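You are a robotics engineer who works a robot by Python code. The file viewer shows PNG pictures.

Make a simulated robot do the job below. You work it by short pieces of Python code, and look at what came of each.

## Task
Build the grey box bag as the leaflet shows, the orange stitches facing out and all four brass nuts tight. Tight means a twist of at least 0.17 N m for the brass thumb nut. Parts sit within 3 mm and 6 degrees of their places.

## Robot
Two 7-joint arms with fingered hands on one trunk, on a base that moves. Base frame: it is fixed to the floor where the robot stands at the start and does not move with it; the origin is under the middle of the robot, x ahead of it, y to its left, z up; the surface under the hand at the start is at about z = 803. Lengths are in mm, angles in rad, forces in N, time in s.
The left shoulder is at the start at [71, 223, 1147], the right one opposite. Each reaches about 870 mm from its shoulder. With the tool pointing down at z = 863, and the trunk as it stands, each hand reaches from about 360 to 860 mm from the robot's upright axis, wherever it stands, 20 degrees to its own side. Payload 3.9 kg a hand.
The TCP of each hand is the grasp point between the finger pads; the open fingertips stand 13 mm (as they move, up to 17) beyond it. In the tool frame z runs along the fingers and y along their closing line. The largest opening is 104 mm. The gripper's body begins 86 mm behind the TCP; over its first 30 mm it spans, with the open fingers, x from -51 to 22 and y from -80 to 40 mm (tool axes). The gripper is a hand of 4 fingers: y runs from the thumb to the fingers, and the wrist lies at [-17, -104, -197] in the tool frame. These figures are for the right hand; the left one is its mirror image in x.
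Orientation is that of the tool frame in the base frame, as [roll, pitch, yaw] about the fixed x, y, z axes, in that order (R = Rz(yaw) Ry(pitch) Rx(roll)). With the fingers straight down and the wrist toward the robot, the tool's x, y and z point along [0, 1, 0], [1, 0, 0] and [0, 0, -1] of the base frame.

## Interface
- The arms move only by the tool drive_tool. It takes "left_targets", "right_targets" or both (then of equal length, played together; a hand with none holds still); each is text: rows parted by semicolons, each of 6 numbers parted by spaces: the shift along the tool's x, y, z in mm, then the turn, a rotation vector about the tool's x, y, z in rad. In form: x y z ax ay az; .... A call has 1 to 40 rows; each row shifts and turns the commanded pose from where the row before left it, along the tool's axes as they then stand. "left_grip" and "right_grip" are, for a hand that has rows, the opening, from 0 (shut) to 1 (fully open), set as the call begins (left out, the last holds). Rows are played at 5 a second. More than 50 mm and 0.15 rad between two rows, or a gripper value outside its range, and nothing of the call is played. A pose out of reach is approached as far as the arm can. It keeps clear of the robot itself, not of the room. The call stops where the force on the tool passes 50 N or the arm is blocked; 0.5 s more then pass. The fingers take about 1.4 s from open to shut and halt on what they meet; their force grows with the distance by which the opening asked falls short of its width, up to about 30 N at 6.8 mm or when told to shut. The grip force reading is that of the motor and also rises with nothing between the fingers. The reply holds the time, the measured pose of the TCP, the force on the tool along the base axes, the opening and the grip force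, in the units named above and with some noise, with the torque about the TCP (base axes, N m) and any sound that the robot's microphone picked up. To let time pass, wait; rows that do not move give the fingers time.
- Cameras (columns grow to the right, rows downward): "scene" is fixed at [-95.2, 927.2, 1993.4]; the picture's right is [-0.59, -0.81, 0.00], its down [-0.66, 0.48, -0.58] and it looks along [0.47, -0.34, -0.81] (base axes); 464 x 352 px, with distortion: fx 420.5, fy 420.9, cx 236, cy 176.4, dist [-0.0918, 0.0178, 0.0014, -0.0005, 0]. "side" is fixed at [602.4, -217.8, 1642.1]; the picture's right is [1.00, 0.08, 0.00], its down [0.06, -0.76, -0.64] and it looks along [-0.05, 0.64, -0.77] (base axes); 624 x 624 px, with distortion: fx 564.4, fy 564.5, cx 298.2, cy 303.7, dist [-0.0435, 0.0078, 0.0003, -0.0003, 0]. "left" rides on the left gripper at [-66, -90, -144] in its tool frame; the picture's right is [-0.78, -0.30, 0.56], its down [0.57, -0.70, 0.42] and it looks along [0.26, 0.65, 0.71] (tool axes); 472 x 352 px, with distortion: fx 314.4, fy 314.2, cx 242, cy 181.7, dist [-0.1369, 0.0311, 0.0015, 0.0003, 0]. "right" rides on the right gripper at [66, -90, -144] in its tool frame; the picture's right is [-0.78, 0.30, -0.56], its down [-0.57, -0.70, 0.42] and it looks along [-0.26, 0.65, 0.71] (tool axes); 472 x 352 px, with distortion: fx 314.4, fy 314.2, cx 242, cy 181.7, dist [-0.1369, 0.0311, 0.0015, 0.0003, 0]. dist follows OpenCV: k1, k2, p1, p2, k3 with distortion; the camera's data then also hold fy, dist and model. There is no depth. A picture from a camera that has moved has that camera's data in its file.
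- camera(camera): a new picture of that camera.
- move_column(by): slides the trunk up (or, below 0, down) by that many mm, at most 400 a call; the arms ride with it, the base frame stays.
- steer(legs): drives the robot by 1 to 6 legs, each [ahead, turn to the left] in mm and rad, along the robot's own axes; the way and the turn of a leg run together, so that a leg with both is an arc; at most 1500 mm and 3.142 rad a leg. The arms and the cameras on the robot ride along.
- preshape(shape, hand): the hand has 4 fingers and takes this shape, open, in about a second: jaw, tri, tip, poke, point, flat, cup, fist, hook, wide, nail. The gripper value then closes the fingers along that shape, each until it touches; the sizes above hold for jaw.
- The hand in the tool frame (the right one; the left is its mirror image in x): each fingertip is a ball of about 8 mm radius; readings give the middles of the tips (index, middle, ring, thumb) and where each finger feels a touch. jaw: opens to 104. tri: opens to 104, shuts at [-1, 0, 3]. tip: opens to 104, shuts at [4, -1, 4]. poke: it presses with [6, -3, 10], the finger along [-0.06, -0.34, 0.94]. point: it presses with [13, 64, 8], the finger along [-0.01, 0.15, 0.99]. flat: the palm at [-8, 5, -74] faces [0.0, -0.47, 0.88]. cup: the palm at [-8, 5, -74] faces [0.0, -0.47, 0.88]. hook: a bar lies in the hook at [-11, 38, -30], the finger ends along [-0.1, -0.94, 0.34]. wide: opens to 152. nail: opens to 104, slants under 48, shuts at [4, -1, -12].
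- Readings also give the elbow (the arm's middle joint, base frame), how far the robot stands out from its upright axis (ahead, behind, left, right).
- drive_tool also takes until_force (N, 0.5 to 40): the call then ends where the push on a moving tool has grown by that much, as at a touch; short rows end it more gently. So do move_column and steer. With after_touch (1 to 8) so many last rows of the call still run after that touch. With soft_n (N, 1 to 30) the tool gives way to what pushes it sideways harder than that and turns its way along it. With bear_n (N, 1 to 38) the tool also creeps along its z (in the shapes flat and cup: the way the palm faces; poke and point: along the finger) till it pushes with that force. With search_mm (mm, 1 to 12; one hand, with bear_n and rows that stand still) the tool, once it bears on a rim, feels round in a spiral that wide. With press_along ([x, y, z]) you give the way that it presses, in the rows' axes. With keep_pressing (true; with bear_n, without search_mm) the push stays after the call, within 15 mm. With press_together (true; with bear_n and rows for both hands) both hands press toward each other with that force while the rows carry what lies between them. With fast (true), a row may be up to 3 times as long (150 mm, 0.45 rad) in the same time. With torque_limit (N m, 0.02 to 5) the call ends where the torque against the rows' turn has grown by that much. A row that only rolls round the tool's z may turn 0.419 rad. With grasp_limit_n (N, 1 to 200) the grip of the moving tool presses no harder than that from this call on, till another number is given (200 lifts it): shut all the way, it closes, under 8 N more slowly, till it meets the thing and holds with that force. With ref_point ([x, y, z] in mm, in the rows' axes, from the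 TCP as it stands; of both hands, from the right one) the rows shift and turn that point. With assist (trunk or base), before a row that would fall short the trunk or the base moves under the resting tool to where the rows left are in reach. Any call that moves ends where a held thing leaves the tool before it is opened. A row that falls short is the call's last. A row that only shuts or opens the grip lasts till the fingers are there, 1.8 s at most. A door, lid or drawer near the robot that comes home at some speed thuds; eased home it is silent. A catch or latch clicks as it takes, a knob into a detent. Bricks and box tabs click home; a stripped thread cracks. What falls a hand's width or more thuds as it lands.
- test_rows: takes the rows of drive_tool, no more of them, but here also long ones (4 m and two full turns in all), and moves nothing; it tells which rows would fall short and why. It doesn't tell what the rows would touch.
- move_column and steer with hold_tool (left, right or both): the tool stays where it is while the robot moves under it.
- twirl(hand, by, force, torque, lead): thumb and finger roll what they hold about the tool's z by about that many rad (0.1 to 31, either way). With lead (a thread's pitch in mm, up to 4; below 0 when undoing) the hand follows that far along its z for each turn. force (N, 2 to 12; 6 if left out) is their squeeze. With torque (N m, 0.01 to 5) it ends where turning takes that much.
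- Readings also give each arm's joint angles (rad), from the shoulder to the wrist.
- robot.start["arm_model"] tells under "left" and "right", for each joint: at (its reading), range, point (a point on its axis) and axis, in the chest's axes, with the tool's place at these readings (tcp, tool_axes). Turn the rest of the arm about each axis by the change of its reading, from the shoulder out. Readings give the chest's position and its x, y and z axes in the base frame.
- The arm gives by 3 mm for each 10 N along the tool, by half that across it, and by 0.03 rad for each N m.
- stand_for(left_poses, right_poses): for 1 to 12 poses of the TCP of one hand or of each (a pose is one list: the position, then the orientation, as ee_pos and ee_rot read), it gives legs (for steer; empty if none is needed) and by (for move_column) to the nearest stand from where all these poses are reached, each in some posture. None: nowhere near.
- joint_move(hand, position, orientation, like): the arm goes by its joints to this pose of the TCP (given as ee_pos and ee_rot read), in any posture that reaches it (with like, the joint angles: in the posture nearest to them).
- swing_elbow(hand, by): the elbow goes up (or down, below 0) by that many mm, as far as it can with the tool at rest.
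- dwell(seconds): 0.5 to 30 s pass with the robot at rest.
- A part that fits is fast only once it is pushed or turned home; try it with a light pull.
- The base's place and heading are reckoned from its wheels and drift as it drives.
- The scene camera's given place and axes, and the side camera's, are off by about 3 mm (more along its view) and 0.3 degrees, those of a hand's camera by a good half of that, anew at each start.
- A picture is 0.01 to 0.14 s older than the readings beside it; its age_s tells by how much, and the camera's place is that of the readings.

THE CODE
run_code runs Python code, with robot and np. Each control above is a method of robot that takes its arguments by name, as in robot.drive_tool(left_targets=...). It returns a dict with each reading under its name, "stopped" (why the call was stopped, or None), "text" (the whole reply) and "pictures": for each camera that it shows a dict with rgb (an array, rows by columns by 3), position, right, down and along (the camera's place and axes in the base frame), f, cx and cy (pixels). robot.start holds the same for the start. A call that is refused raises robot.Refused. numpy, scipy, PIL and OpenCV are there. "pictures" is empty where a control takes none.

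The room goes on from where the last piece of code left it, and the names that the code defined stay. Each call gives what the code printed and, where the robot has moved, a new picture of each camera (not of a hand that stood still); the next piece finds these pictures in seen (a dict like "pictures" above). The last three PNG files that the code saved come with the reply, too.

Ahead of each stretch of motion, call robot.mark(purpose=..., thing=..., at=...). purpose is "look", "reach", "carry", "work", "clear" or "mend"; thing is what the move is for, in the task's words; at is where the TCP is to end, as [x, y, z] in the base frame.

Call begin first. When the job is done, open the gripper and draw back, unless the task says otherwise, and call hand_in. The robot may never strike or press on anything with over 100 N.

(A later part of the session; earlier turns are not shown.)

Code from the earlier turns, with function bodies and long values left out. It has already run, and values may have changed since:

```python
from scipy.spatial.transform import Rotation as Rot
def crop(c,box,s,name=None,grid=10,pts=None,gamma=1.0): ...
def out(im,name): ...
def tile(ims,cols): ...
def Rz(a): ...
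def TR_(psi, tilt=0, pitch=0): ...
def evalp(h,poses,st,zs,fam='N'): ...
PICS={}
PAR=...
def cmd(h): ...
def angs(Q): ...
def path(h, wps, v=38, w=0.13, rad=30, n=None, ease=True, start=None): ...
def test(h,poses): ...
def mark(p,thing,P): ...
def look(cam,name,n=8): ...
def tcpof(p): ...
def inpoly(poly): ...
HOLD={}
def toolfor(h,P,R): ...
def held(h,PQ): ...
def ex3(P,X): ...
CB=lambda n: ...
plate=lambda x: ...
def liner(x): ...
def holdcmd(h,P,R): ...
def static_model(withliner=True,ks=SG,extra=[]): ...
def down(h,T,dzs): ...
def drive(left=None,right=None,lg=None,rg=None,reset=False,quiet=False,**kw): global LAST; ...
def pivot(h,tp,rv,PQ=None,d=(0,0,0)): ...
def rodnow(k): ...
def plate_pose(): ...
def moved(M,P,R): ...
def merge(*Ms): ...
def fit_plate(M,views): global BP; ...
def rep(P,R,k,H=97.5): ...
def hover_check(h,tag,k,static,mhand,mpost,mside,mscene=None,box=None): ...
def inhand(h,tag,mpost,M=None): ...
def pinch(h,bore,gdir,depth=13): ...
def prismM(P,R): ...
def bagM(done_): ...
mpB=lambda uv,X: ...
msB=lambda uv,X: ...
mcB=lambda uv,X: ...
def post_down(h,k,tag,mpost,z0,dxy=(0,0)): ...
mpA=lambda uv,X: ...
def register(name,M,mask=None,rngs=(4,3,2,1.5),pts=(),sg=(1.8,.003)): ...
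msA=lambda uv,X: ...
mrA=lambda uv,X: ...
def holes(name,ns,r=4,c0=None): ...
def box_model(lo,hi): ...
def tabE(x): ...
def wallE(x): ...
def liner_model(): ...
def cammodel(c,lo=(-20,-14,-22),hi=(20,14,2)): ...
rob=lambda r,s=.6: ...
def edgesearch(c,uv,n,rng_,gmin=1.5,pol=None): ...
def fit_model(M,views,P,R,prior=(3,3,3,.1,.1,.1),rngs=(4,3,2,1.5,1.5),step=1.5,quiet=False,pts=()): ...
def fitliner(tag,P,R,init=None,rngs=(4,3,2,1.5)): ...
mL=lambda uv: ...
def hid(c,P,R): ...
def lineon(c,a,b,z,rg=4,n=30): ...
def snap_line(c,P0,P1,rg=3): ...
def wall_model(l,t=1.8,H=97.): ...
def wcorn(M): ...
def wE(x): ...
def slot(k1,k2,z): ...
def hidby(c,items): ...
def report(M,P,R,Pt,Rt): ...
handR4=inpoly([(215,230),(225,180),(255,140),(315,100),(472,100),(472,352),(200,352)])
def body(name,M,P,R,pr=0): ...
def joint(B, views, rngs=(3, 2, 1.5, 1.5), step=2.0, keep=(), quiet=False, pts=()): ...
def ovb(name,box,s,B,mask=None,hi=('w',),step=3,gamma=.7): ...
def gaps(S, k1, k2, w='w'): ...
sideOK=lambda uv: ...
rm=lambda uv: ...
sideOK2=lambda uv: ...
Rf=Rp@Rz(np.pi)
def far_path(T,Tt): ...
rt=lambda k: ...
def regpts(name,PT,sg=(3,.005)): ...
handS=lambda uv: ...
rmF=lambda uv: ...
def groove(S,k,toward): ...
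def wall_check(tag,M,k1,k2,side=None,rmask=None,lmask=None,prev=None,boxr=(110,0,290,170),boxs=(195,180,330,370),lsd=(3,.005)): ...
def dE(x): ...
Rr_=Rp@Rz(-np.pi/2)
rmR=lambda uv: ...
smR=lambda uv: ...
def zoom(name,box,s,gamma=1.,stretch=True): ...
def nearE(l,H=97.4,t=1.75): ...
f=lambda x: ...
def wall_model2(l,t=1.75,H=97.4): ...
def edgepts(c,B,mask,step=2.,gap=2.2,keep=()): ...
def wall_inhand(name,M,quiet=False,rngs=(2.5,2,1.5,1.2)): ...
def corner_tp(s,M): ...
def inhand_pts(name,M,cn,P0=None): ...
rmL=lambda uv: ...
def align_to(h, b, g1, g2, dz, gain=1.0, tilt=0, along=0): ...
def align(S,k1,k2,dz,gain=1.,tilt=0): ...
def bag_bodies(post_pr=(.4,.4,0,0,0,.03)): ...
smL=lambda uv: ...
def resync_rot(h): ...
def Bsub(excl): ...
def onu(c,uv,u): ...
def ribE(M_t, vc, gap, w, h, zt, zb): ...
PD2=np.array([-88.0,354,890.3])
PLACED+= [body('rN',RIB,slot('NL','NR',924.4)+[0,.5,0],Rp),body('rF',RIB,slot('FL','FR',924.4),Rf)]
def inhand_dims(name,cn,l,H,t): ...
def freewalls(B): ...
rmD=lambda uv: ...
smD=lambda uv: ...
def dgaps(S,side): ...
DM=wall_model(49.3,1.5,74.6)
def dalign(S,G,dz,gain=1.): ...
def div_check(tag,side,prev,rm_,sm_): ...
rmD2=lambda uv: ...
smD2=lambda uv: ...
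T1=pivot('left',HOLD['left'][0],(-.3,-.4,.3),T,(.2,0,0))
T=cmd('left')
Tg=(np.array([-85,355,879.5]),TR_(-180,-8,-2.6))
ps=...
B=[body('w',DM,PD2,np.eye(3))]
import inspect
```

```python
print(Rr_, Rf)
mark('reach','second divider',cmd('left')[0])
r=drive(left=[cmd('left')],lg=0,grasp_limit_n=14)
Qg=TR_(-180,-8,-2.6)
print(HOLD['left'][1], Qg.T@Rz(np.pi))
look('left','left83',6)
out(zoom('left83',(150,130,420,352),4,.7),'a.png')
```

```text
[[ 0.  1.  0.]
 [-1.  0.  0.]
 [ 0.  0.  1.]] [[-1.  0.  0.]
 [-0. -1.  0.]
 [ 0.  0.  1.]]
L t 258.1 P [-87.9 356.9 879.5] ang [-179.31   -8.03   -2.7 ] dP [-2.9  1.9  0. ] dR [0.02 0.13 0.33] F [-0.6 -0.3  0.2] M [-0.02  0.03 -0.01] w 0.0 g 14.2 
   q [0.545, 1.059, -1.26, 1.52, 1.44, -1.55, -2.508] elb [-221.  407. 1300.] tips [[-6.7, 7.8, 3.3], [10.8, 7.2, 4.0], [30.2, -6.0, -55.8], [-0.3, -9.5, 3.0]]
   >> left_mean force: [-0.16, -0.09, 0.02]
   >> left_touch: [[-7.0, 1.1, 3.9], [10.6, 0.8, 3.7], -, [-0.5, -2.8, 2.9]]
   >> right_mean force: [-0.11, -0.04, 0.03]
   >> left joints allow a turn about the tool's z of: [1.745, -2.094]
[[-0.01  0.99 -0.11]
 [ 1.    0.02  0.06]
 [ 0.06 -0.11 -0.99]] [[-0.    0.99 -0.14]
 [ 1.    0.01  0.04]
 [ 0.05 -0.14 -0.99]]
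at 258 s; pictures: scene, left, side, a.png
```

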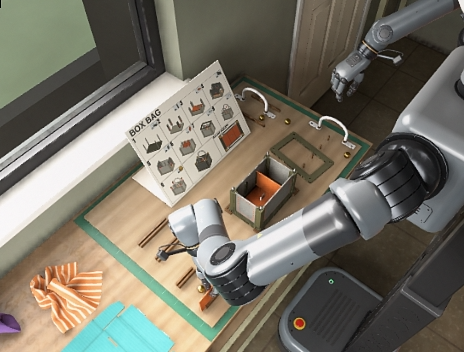

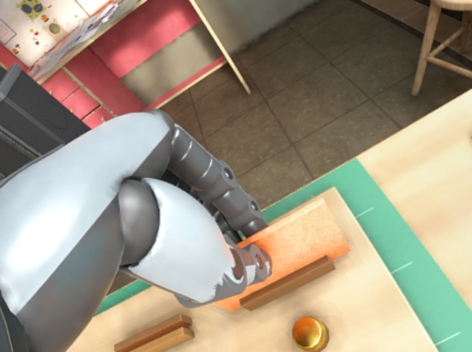

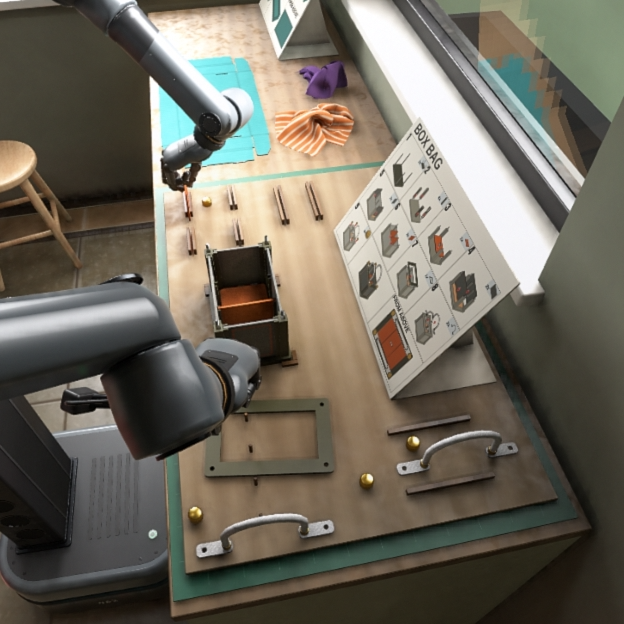

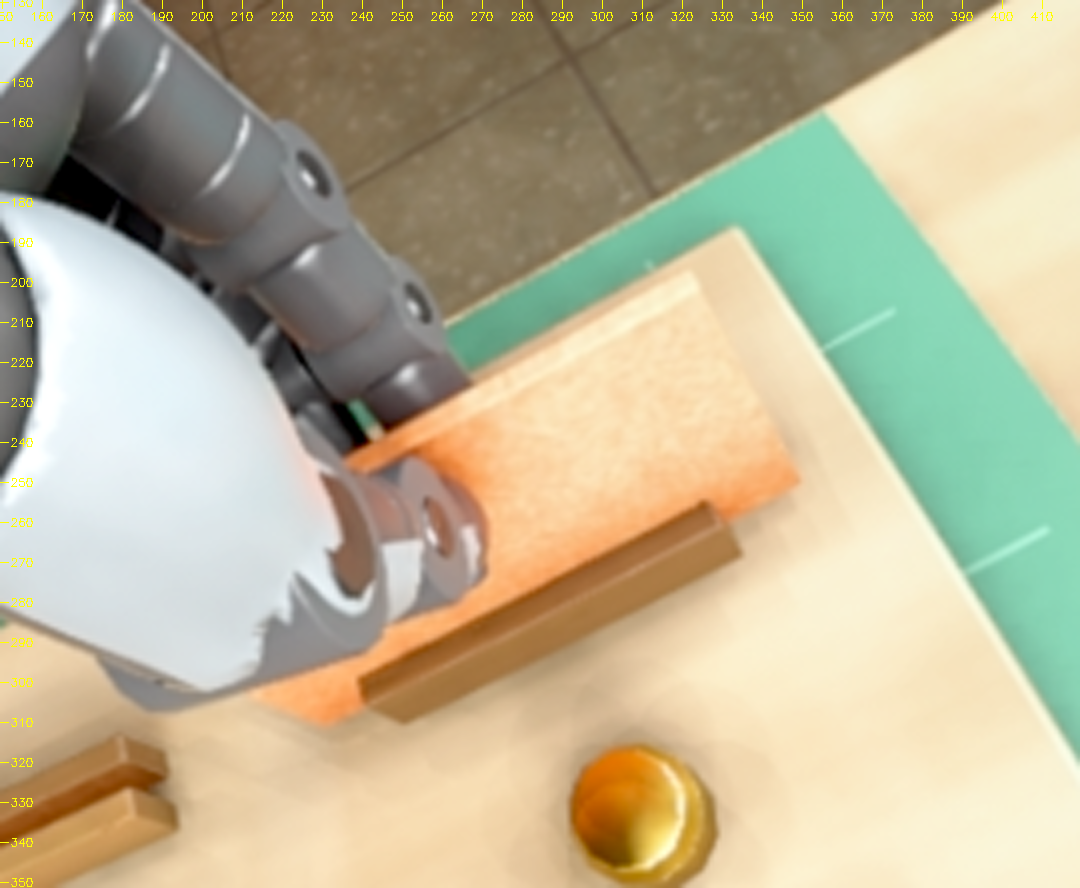

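```python
HOLD['left']=(np.array([0.5,-3.5,-11.2]),Qg.T@Rz(np.pi))
inhand_pts('left83',DM,[(323.5,201.5),(349.5,250),(231,311),None])
T=toolfor('left',[-1.3,30,926+74.6+12],Rr_);print(T[0],angs(T[1]))
print(cmd('left')[0],held('left',cmd('left')))
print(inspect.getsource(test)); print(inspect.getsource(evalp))
print({k:(b['P'],np.degrees(Rot.from_matrix(b['R']).as_euler('xyz'))) for k,b in PLACED.items()} if isinstance(PLACED,dict) else PLACED)
```

```text
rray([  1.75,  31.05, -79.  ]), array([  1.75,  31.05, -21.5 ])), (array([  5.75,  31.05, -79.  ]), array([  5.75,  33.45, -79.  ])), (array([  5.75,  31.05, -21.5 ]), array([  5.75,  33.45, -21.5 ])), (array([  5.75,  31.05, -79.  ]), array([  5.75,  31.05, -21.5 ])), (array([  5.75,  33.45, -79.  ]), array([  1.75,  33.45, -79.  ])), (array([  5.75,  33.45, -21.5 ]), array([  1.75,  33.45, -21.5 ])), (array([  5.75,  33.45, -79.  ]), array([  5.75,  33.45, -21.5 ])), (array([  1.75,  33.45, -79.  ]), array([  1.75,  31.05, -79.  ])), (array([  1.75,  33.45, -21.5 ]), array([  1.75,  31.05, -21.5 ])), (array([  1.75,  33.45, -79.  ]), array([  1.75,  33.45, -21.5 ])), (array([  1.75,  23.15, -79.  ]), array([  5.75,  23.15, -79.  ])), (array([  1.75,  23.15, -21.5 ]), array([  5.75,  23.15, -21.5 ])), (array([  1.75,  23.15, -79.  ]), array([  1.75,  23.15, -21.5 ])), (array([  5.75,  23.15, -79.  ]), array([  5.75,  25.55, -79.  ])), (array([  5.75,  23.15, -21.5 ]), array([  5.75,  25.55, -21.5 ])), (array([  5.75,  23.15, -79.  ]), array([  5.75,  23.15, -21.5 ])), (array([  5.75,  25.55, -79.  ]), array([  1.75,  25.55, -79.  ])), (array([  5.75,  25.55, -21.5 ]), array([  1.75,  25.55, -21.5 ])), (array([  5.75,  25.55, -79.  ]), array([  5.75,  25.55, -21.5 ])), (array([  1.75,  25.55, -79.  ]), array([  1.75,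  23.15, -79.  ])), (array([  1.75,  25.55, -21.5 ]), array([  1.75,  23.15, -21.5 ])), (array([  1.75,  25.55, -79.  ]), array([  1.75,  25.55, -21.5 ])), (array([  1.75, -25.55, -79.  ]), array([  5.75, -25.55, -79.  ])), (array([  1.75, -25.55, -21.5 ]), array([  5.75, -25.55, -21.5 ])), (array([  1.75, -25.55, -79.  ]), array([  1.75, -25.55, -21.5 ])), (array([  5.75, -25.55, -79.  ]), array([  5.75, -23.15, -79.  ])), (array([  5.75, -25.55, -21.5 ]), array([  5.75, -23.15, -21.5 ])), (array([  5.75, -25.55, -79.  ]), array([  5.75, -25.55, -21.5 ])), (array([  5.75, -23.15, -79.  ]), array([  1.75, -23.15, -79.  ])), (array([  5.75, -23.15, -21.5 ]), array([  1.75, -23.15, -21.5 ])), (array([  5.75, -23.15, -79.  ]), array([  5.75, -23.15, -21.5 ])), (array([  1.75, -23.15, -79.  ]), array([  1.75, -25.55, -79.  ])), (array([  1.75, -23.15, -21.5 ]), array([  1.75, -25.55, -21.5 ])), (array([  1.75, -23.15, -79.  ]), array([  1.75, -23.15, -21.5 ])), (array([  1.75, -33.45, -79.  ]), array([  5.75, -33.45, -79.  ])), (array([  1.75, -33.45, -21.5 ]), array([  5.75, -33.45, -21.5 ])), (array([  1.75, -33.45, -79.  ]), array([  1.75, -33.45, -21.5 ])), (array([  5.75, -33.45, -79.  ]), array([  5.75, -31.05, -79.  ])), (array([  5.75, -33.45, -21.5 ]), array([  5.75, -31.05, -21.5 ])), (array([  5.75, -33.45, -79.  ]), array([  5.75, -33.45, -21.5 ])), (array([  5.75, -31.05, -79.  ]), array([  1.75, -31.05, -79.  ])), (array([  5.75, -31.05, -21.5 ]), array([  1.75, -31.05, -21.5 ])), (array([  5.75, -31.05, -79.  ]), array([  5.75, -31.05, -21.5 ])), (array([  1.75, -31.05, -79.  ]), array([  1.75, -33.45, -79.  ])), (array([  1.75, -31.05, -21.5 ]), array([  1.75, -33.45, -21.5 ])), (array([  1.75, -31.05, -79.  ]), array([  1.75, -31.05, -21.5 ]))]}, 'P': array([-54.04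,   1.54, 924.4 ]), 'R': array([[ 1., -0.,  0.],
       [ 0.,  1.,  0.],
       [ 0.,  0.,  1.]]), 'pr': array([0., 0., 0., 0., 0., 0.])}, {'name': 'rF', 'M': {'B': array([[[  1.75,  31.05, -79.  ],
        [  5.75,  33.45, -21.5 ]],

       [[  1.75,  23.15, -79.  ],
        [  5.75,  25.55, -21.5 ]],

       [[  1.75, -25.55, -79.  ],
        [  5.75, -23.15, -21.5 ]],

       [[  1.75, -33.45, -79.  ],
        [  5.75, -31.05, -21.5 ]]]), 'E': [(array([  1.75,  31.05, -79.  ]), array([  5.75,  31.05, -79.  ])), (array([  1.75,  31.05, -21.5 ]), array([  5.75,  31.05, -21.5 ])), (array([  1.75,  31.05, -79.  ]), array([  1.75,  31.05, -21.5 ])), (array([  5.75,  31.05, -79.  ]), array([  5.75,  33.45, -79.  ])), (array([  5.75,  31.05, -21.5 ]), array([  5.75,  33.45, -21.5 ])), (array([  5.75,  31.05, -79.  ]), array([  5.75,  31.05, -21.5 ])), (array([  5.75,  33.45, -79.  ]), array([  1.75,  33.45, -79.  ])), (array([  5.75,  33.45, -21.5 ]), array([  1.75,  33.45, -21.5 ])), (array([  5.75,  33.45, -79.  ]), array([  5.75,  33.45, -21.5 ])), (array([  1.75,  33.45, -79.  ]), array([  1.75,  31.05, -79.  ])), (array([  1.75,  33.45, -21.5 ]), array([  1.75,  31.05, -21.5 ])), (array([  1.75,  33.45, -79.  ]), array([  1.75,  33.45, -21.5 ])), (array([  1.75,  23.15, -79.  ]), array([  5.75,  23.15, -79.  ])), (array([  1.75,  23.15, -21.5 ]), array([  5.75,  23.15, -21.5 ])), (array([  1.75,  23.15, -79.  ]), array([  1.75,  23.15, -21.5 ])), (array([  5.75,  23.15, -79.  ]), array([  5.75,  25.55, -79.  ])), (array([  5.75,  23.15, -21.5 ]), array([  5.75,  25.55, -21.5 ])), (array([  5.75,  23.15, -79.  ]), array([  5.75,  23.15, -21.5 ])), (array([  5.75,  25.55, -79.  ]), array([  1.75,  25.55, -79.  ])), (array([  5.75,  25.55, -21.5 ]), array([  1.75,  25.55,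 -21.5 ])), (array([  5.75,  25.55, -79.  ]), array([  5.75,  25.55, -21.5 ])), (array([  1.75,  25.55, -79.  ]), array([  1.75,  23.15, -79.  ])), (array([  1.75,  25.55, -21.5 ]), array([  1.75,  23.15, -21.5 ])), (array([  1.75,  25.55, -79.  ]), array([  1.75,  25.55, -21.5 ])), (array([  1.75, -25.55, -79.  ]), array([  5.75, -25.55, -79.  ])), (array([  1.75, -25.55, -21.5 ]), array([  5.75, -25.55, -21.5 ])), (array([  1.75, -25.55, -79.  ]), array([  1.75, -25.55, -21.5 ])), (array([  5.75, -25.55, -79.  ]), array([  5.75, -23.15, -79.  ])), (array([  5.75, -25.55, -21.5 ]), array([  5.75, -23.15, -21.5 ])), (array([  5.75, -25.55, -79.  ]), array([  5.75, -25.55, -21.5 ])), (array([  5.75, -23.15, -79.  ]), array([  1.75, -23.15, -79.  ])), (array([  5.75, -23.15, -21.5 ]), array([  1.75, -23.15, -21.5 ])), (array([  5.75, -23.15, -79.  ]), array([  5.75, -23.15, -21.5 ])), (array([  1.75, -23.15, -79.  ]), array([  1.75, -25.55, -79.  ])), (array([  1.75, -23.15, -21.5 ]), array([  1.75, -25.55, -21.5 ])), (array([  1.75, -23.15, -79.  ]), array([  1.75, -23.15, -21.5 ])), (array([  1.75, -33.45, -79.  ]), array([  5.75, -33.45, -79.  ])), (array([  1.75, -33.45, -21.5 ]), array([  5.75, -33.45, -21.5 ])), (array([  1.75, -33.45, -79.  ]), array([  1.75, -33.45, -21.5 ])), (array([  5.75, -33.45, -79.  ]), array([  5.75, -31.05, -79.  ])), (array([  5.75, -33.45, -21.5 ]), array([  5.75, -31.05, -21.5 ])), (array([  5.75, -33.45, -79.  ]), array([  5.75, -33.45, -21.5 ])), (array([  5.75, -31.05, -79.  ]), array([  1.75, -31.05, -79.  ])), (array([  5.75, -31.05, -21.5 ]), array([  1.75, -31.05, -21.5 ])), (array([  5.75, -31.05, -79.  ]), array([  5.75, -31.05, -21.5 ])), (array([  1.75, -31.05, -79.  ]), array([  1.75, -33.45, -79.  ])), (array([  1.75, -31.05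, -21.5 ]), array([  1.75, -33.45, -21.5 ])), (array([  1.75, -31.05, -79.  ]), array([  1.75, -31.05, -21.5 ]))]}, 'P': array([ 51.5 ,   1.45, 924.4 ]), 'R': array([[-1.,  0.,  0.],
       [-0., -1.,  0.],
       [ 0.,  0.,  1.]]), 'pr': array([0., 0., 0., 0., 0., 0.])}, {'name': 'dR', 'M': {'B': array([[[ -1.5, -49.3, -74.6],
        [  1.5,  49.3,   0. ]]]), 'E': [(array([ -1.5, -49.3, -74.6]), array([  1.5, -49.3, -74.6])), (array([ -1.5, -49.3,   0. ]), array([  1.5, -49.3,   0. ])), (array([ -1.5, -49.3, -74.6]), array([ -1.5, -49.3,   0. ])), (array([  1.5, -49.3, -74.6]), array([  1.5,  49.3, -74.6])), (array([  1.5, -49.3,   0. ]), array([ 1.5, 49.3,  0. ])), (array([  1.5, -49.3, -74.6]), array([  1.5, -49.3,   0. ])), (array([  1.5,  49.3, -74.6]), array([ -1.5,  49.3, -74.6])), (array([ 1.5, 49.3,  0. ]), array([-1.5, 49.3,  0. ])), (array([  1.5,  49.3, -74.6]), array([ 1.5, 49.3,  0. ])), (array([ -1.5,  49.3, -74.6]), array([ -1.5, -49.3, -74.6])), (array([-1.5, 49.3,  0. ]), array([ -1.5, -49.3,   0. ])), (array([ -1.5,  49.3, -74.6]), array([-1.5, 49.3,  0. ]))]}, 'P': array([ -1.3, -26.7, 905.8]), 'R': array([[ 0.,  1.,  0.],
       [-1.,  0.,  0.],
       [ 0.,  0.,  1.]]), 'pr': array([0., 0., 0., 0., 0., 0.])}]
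at 258 s; pictures: none, as the robot has not moved
```

```python
print(HOLD['left'][0])
T=toolfor('left',[-1.3,30,926+74.6+12],Rr_);print(T[0],angs(T[1]))
print(cmd('left')[0],held('left',cmd('left')))
```

```text
[ -1.52  -5.1  -11.39]
[  -1.35   25.01 1001.06] [-89.51  -8.06   0.56]
[-85.  355.  879.5] (array([-79.39, 354.95, 890.75]), array([[-1.  ,  0.  ,  0.05],
       [-0.  , -1.  ,  0.  ],
       [ 0.05,  0.  ,  1.  ]]))
at 258 s; pictures: none, as the robot has not moved
```

```python
P0,Q0=cmd('left')
T=toolfor('left',[-1.0,30,926+74.6+12],Rr_)
wps=[(P0+[0,0,40],Q0),(P0+[5,-25,125],TR_(-170,-8,-2)),(np.array([-20,120,1022.]),TR_(-108,-8,0)),(T[0]+[0,10,16],T[1]),T]
ps=path('left',wps,v=38,w=.13,rad=[10,40,40,12,0]);print(len(ps));test('left',ps)
for p,q in ps: print(np.round(p,0),np.round(angs(q)[0]),np.round(held('left',(p,q))[0][2]-74.6))
```

```text
17
every row is in reach
left fingertips at the last pose, as now bent (base frame): [[433.0, 434.0, 998.0], [450.0, 439.0, 996.0], [473.0, 460.0, 1053.0], [436.0, 451.0, 998.0]]
[-85. 355. 894.] -180.0 830.0
[-85. 354. 922.] -179.0 859.0
[-83. 344. 958.] -175.0 894.0
[-80. 331. 989.] -171.0 925.0
[ -75.  313. 1005.] -165.0 941.0
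[ -68.  288. 1008.] -158.0 945.0
[ -61.  264. 1010.] -150.0 947.0
[ -54.  239. 1012.] -143.0 949.0
[ -47.  214. 1014.] -136.0 951.0
[ -40.  190. 1016.] -128.0 953.0
[ -33.  165. 1018.] -121.0 955.0
[ -26.  140. 1020.] -114.0 957.0
[ -19.  112. 1021.] -107.0 958.0
[ -11.   81. 1020.] -99.0 957.0
[  -4.   49. 1018.] -93.0 955.0
[  -1.   31. 1011.] -90.0 948.0
[  -1.   25. 1001.] -90.0 938.0
at 258 s; pictures: scene, side
```

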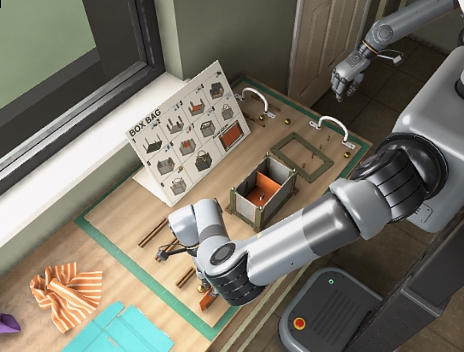

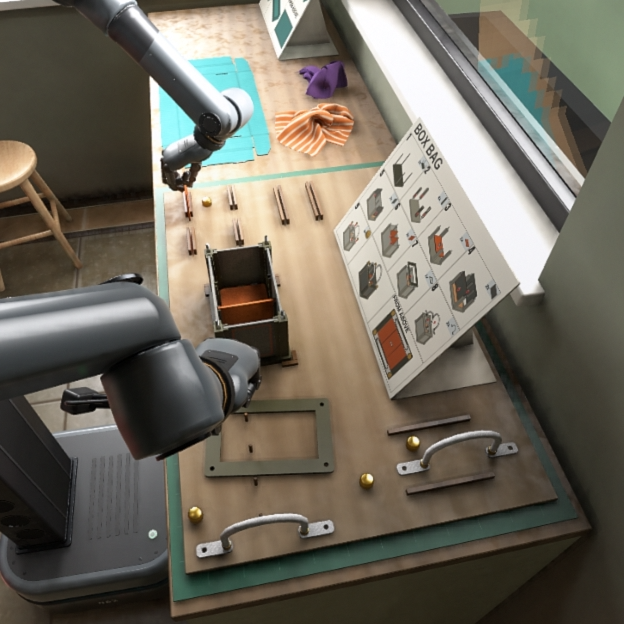

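```python
mark('carry','second divider',T[0])
r=drive(left=ps)
for cam in('left','right','side'):look(cam,cam+'84',6)
out(tile([zoom('left84',(150,130,420,352),3,.7),zoom('right84',(90,0,320,200),3,.7)],2),'a.png')
out(zoom('side84',(180,190,320,380),5,.7),'b.png')
```

```text
L t 262.0 P [  -0.9   26.3 1000.9] ang [-89.29  -7.96   0.09] dP [ 0.1  1.3 -0.2] dR [-0.46 -0.1   0.22] F [ 0.6 -0.1 -0.4] M [0.01 0.02 0.01] w 0.0 g 14.0 
   q [0.668, 0.946, -1.101, 1.915, 1.52, -0.906, -0.649] elb [-179.  380. 1300.] tips [[-6.7, 7.8, 3.3], [10.5, 6.6, 4.2], [30.1, -5.0, -63.9], [-0.3, -9.5, 3.0]]
   >> left_touch: [[-8.8, 1.3, 3.5], [10.3, 0.6, 4.8], -, [0.7, -3.7, 3.3]]
   >> left joints allow a turn about the tool's z of: [2.793, -2.443]
at 262 s; pictures: scene, left, side, a.png, b.png
```

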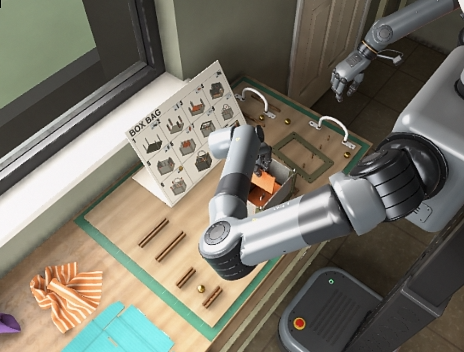

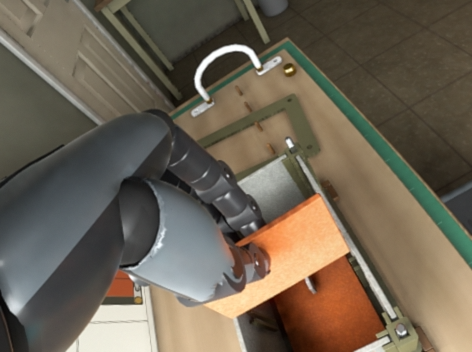

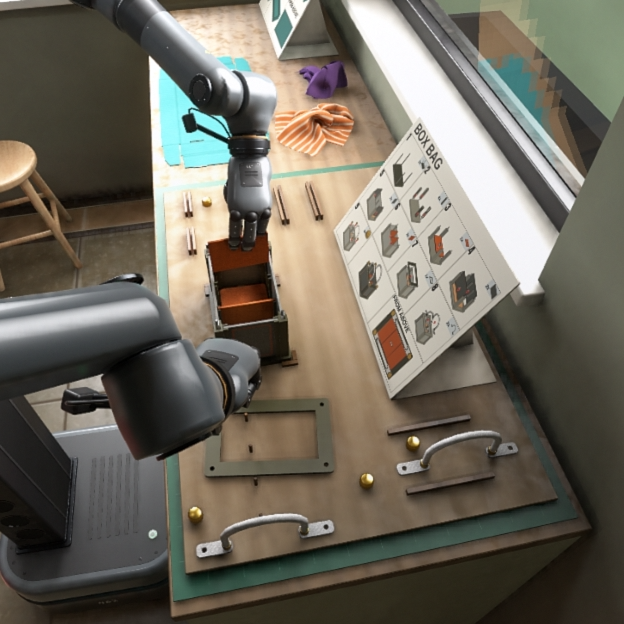

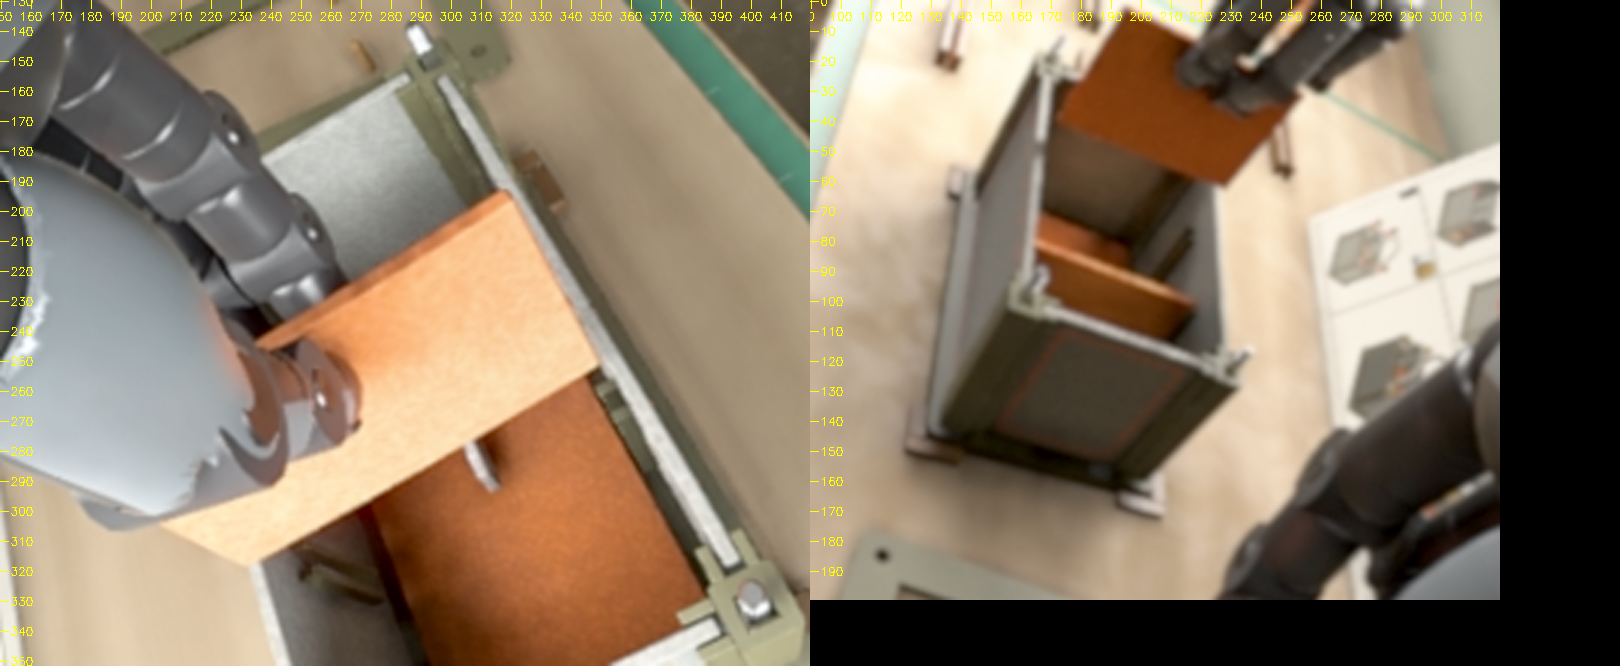

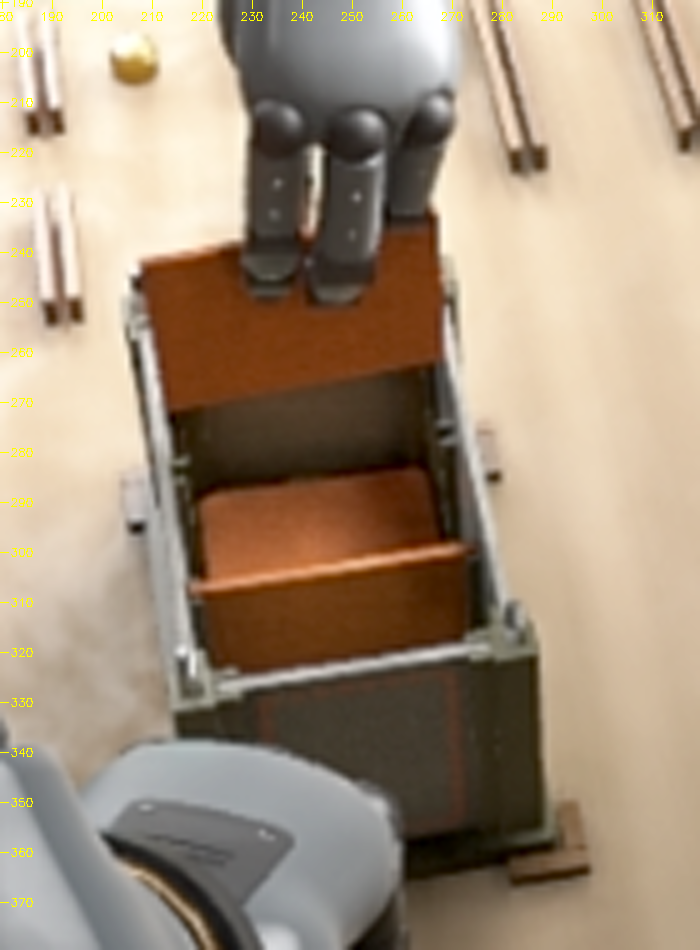

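```python
inhand_pts('left84',DM,[(320.5,196.5),(349.5,252),(233,318.5),None])
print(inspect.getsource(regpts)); 
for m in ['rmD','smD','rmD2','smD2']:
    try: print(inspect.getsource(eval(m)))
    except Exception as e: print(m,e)
for t in ('78','79','80'):
    print(t,[PAR.get('n:'+c+t) for c in('left','right')])
rmL=lambda uv:~inpoly(uv,[(208,25),(218,8),(235,0),(300,0),(290,15),(255,33),(245,40),(225,39)])&(uv[:,0]<(300-(uv[:,1]-120)*.95))&(uv[:,1]>3)
smL=lambda uv:~inpoly(uv,[(226,180),(272,180),(268,236),(256,238),(255,251),(227,251)])&~inpoly(uv,[(190,360),(203,341),(212,335),(232,337),(255,346),(262,356),(262,400),(190,400)])
S,G=div_check('85',+1,'80',rmL,smL)
```

```text
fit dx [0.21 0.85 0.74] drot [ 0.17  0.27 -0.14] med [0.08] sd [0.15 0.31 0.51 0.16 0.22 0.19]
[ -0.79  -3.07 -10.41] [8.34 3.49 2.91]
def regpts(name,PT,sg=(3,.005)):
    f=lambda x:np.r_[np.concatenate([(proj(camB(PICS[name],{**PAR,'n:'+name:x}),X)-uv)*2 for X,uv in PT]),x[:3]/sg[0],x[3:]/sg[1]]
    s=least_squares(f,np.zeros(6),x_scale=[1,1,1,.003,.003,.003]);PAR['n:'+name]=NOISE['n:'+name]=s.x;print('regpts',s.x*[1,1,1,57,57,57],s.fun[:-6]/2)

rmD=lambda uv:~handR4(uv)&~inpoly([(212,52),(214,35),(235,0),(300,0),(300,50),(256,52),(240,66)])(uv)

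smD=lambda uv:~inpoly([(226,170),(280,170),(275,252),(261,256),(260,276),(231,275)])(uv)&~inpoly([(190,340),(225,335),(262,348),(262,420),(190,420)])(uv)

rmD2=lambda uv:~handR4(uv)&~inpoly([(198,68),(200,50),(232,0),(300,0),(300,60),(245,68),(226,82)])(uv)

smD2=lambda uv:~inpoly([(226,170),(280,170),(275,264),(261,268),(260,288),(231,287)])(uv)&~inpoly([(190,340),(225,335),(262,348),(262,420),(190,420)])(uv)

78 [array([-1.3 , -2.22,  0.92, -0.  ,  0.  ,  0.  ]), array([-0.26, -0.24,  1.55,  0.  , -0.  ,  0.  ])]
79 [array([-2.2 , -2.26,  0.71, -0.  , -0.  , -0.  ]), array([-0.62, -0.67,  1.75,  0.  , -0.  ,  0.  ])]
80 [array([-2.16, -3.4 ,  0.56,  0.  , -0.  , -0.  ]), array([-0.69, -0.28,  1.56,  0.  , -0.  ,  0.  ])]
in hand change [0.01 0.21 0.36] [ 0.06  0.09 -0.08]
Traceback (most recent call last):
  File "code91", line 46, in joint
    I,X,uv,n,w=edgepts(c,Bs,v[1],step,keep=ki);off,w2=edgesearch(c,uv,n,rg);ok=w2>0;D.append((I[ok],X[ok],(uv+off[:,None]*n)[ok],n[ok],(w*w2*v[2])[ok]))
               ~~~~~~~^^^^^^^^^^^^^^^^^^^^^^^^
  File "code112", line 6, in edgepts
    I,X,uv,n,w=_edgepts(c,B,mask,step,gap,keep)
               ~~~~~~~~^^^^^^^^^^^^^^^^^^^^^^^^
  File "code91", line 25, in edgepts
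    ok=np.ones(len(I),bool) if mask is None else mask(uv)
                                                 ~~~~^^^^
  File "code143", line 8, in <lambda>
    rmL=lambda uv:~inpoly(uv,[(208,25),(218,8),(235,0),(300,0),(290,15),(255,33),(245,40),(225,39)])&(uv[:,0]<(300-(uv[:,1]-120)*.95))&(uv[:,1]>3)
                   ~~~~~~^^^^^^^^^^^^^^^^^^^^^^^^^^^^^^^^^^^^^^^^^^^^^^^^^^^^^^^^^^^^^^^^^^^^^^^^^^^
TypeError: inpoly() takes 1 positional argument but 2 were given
at 262 s; pictures: none, as the robot has not moved
```

```python
rmL=lambda uv:~handR4(uv)&~inpoly([(208,25),(218,8),(235,0),(300,0),(290,15),(255,33),(245,40),(225,39)])(uv)&(uv[:,1]>3)
smL=lambda uv:~inpoly([(226,180),(272,180),(268,236),(256,238),(255,251),(227,251)])(uv)&~inpoly([(190,340),(225,335),(262,348),(262,420),(190,420)])(uv)
S,G=div_check('85',+1,'80',rmL,smL)
out(ovb('left85',(200,120,420,352),5,S),'c.png')
```

```text
in hand change [0.01 0.08 0.15] [ 0.02  0.02 -0.03]
   rF across 4.69 height 34.16 end gap to the wall 1.78 slot [ 46.59  29.82 902.9 ]
   rN across -1.32 height 33.24 end gap to the wall 2.30 slot [-49.11  30.03 902.9 ]
   rot [  0.54   3.98 -86.59]
at 262 s; pictures: a.png, b.png, c.png
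```

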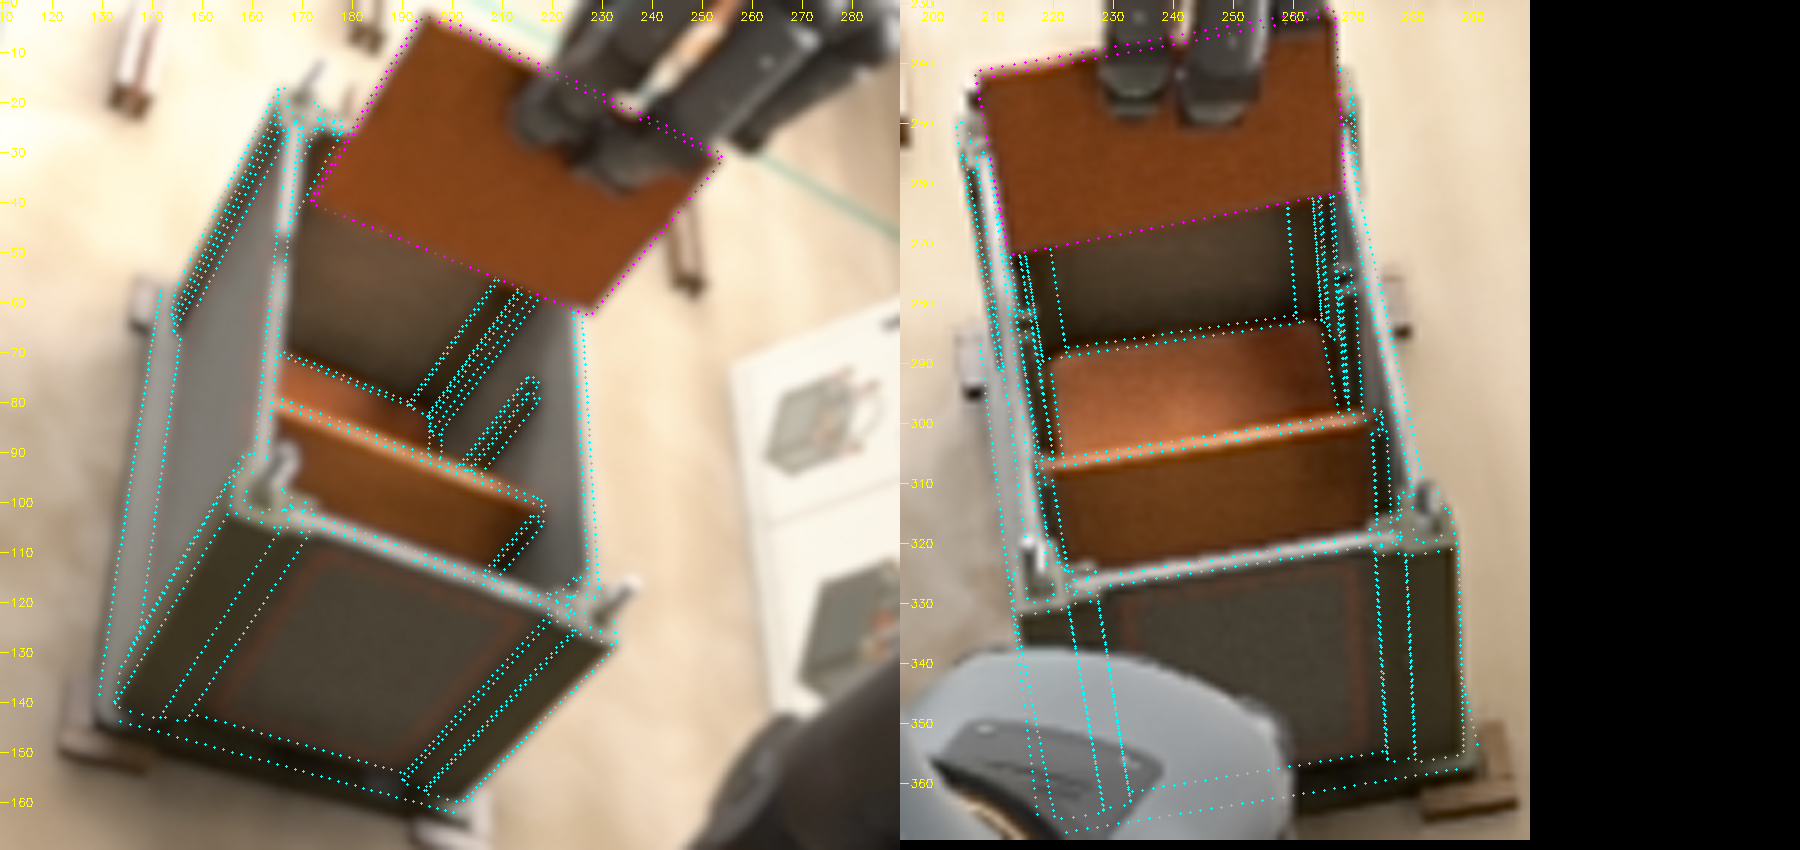

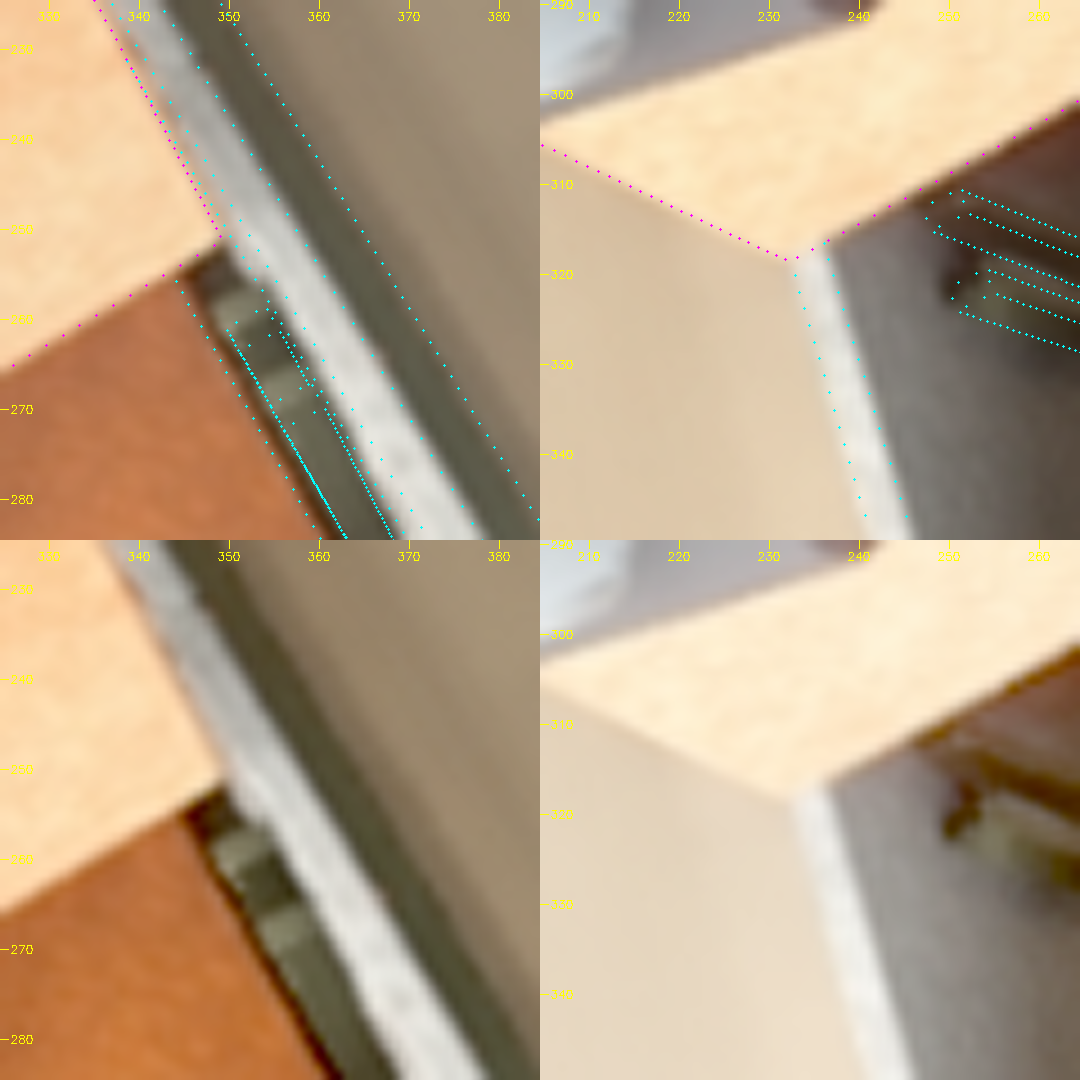

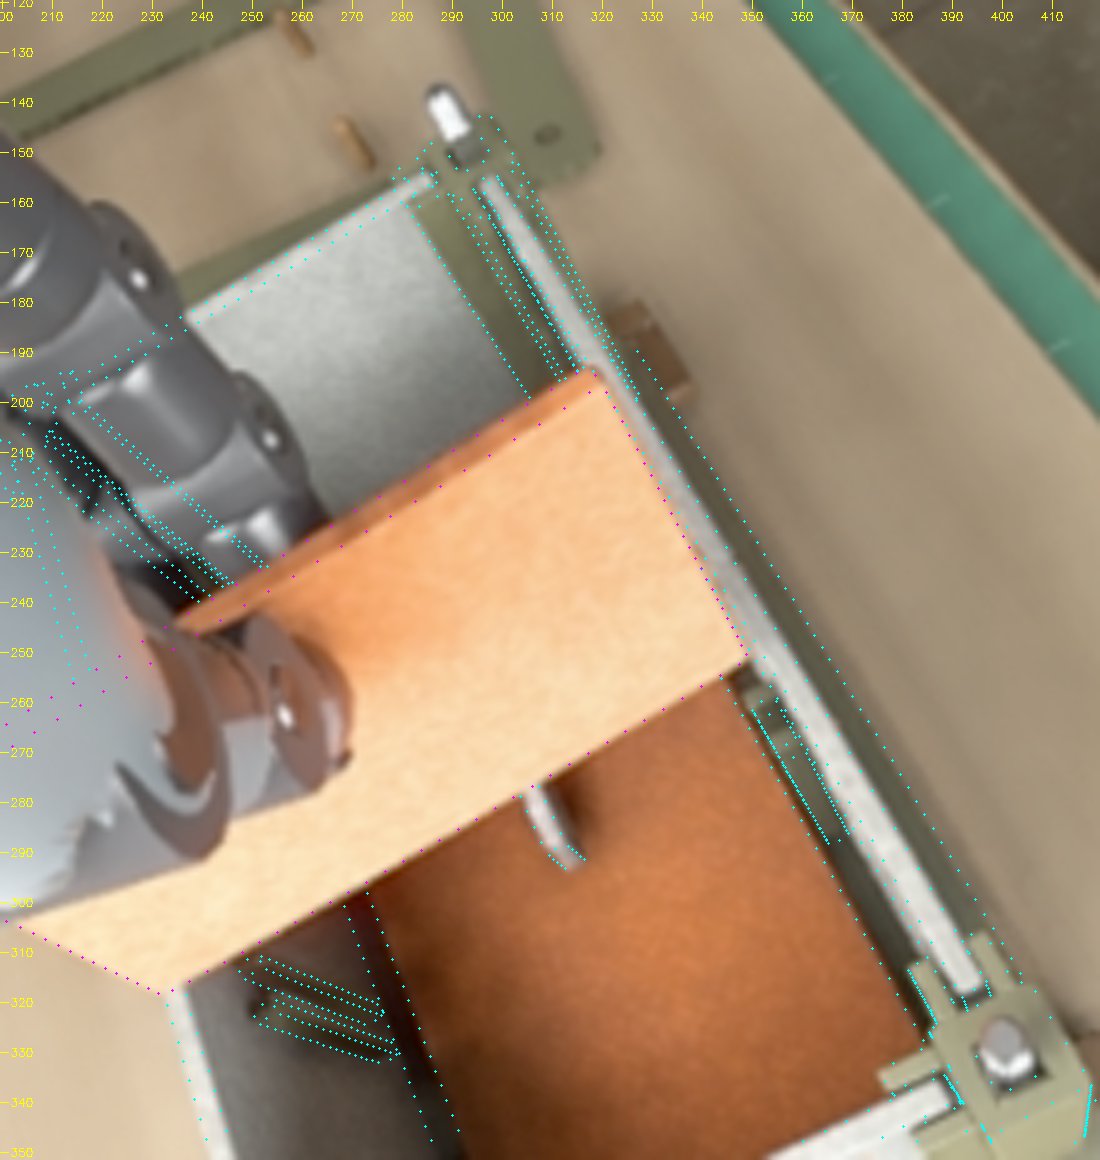

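```python
T=dalign(S,G,28,gain=1.)
T2=(T[0]+[0,0,-21],T[1])
mark('carry','second divider',T2[0])
ps=path('left',[T],n=2,ease=False)+down('left',T,[4,9,15,21])
r=drive(left=ps,until_force=2)
rmL2=lambda uv:~handR4(uv)&~inpoly([(196,43),(205,24),(228,0),(300,0),(290,25),(245,50),(235,58),(212,57)])(uv)&(uv[:,1]>3)
smL2=lambda uv:~inpoly([(226,180),(272,180),(268,246),(256,248),(255,262),(227,262)])(uv)&~inpoly([(190,340),(225,335),(262,348),(262,420),(190,420)])(uv)
S,G=div_check('86',+1,'85',rmL2,smL2)
```

```text
shift [-0.16 -1.68 -5.7 ] turn [-4.    0.42 -3.52]
L t 263.7 P [ -1.   26.5 973.6] ang [-92.77  -8.44  -3.89] dP [ 0.1 -1.4 -1.2] dR [-0.44  0.07  0.25] F [ 0.3 -1.1 -0.9] M [-0.01 -0.01  0.04] w 0.0 g 14.1 
   q [0.625, 0.897, -1.082, 1.806, 1.628, -0.902, -0.86] elb [-186.  375. 1288.] tips [[-6.7, 7.8, 3.3], [10.5, 6.6, 4.2], [30.1, -5.0, -63.9], [-0.3, -9.5, 3.0]]
   >> left_touch: [[-8.2, 2.1, 2.7], [10.8, 0.3, 4.2], -, [1.2, -3.0, 3.5]]
   >> left joints allow a turn about the tool's z of: [2.618, -2.793]
in hand change [-0.49 -0.31 -0.51] [-0.02  0.19 -0.2 ]
   rF across -1.54 height 6.06 end gap to the wall 3.65 slot [ 46.69  30.24 902.9 ]
   rN across -2.16 height 5.67 end gap to the wall 0.45 slot [-50.01  30.05 902.9 ]
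   rot [  0.23   0.01 -89.53]
at 264 s; pictures: scene, left, side, a.png, b.png
```

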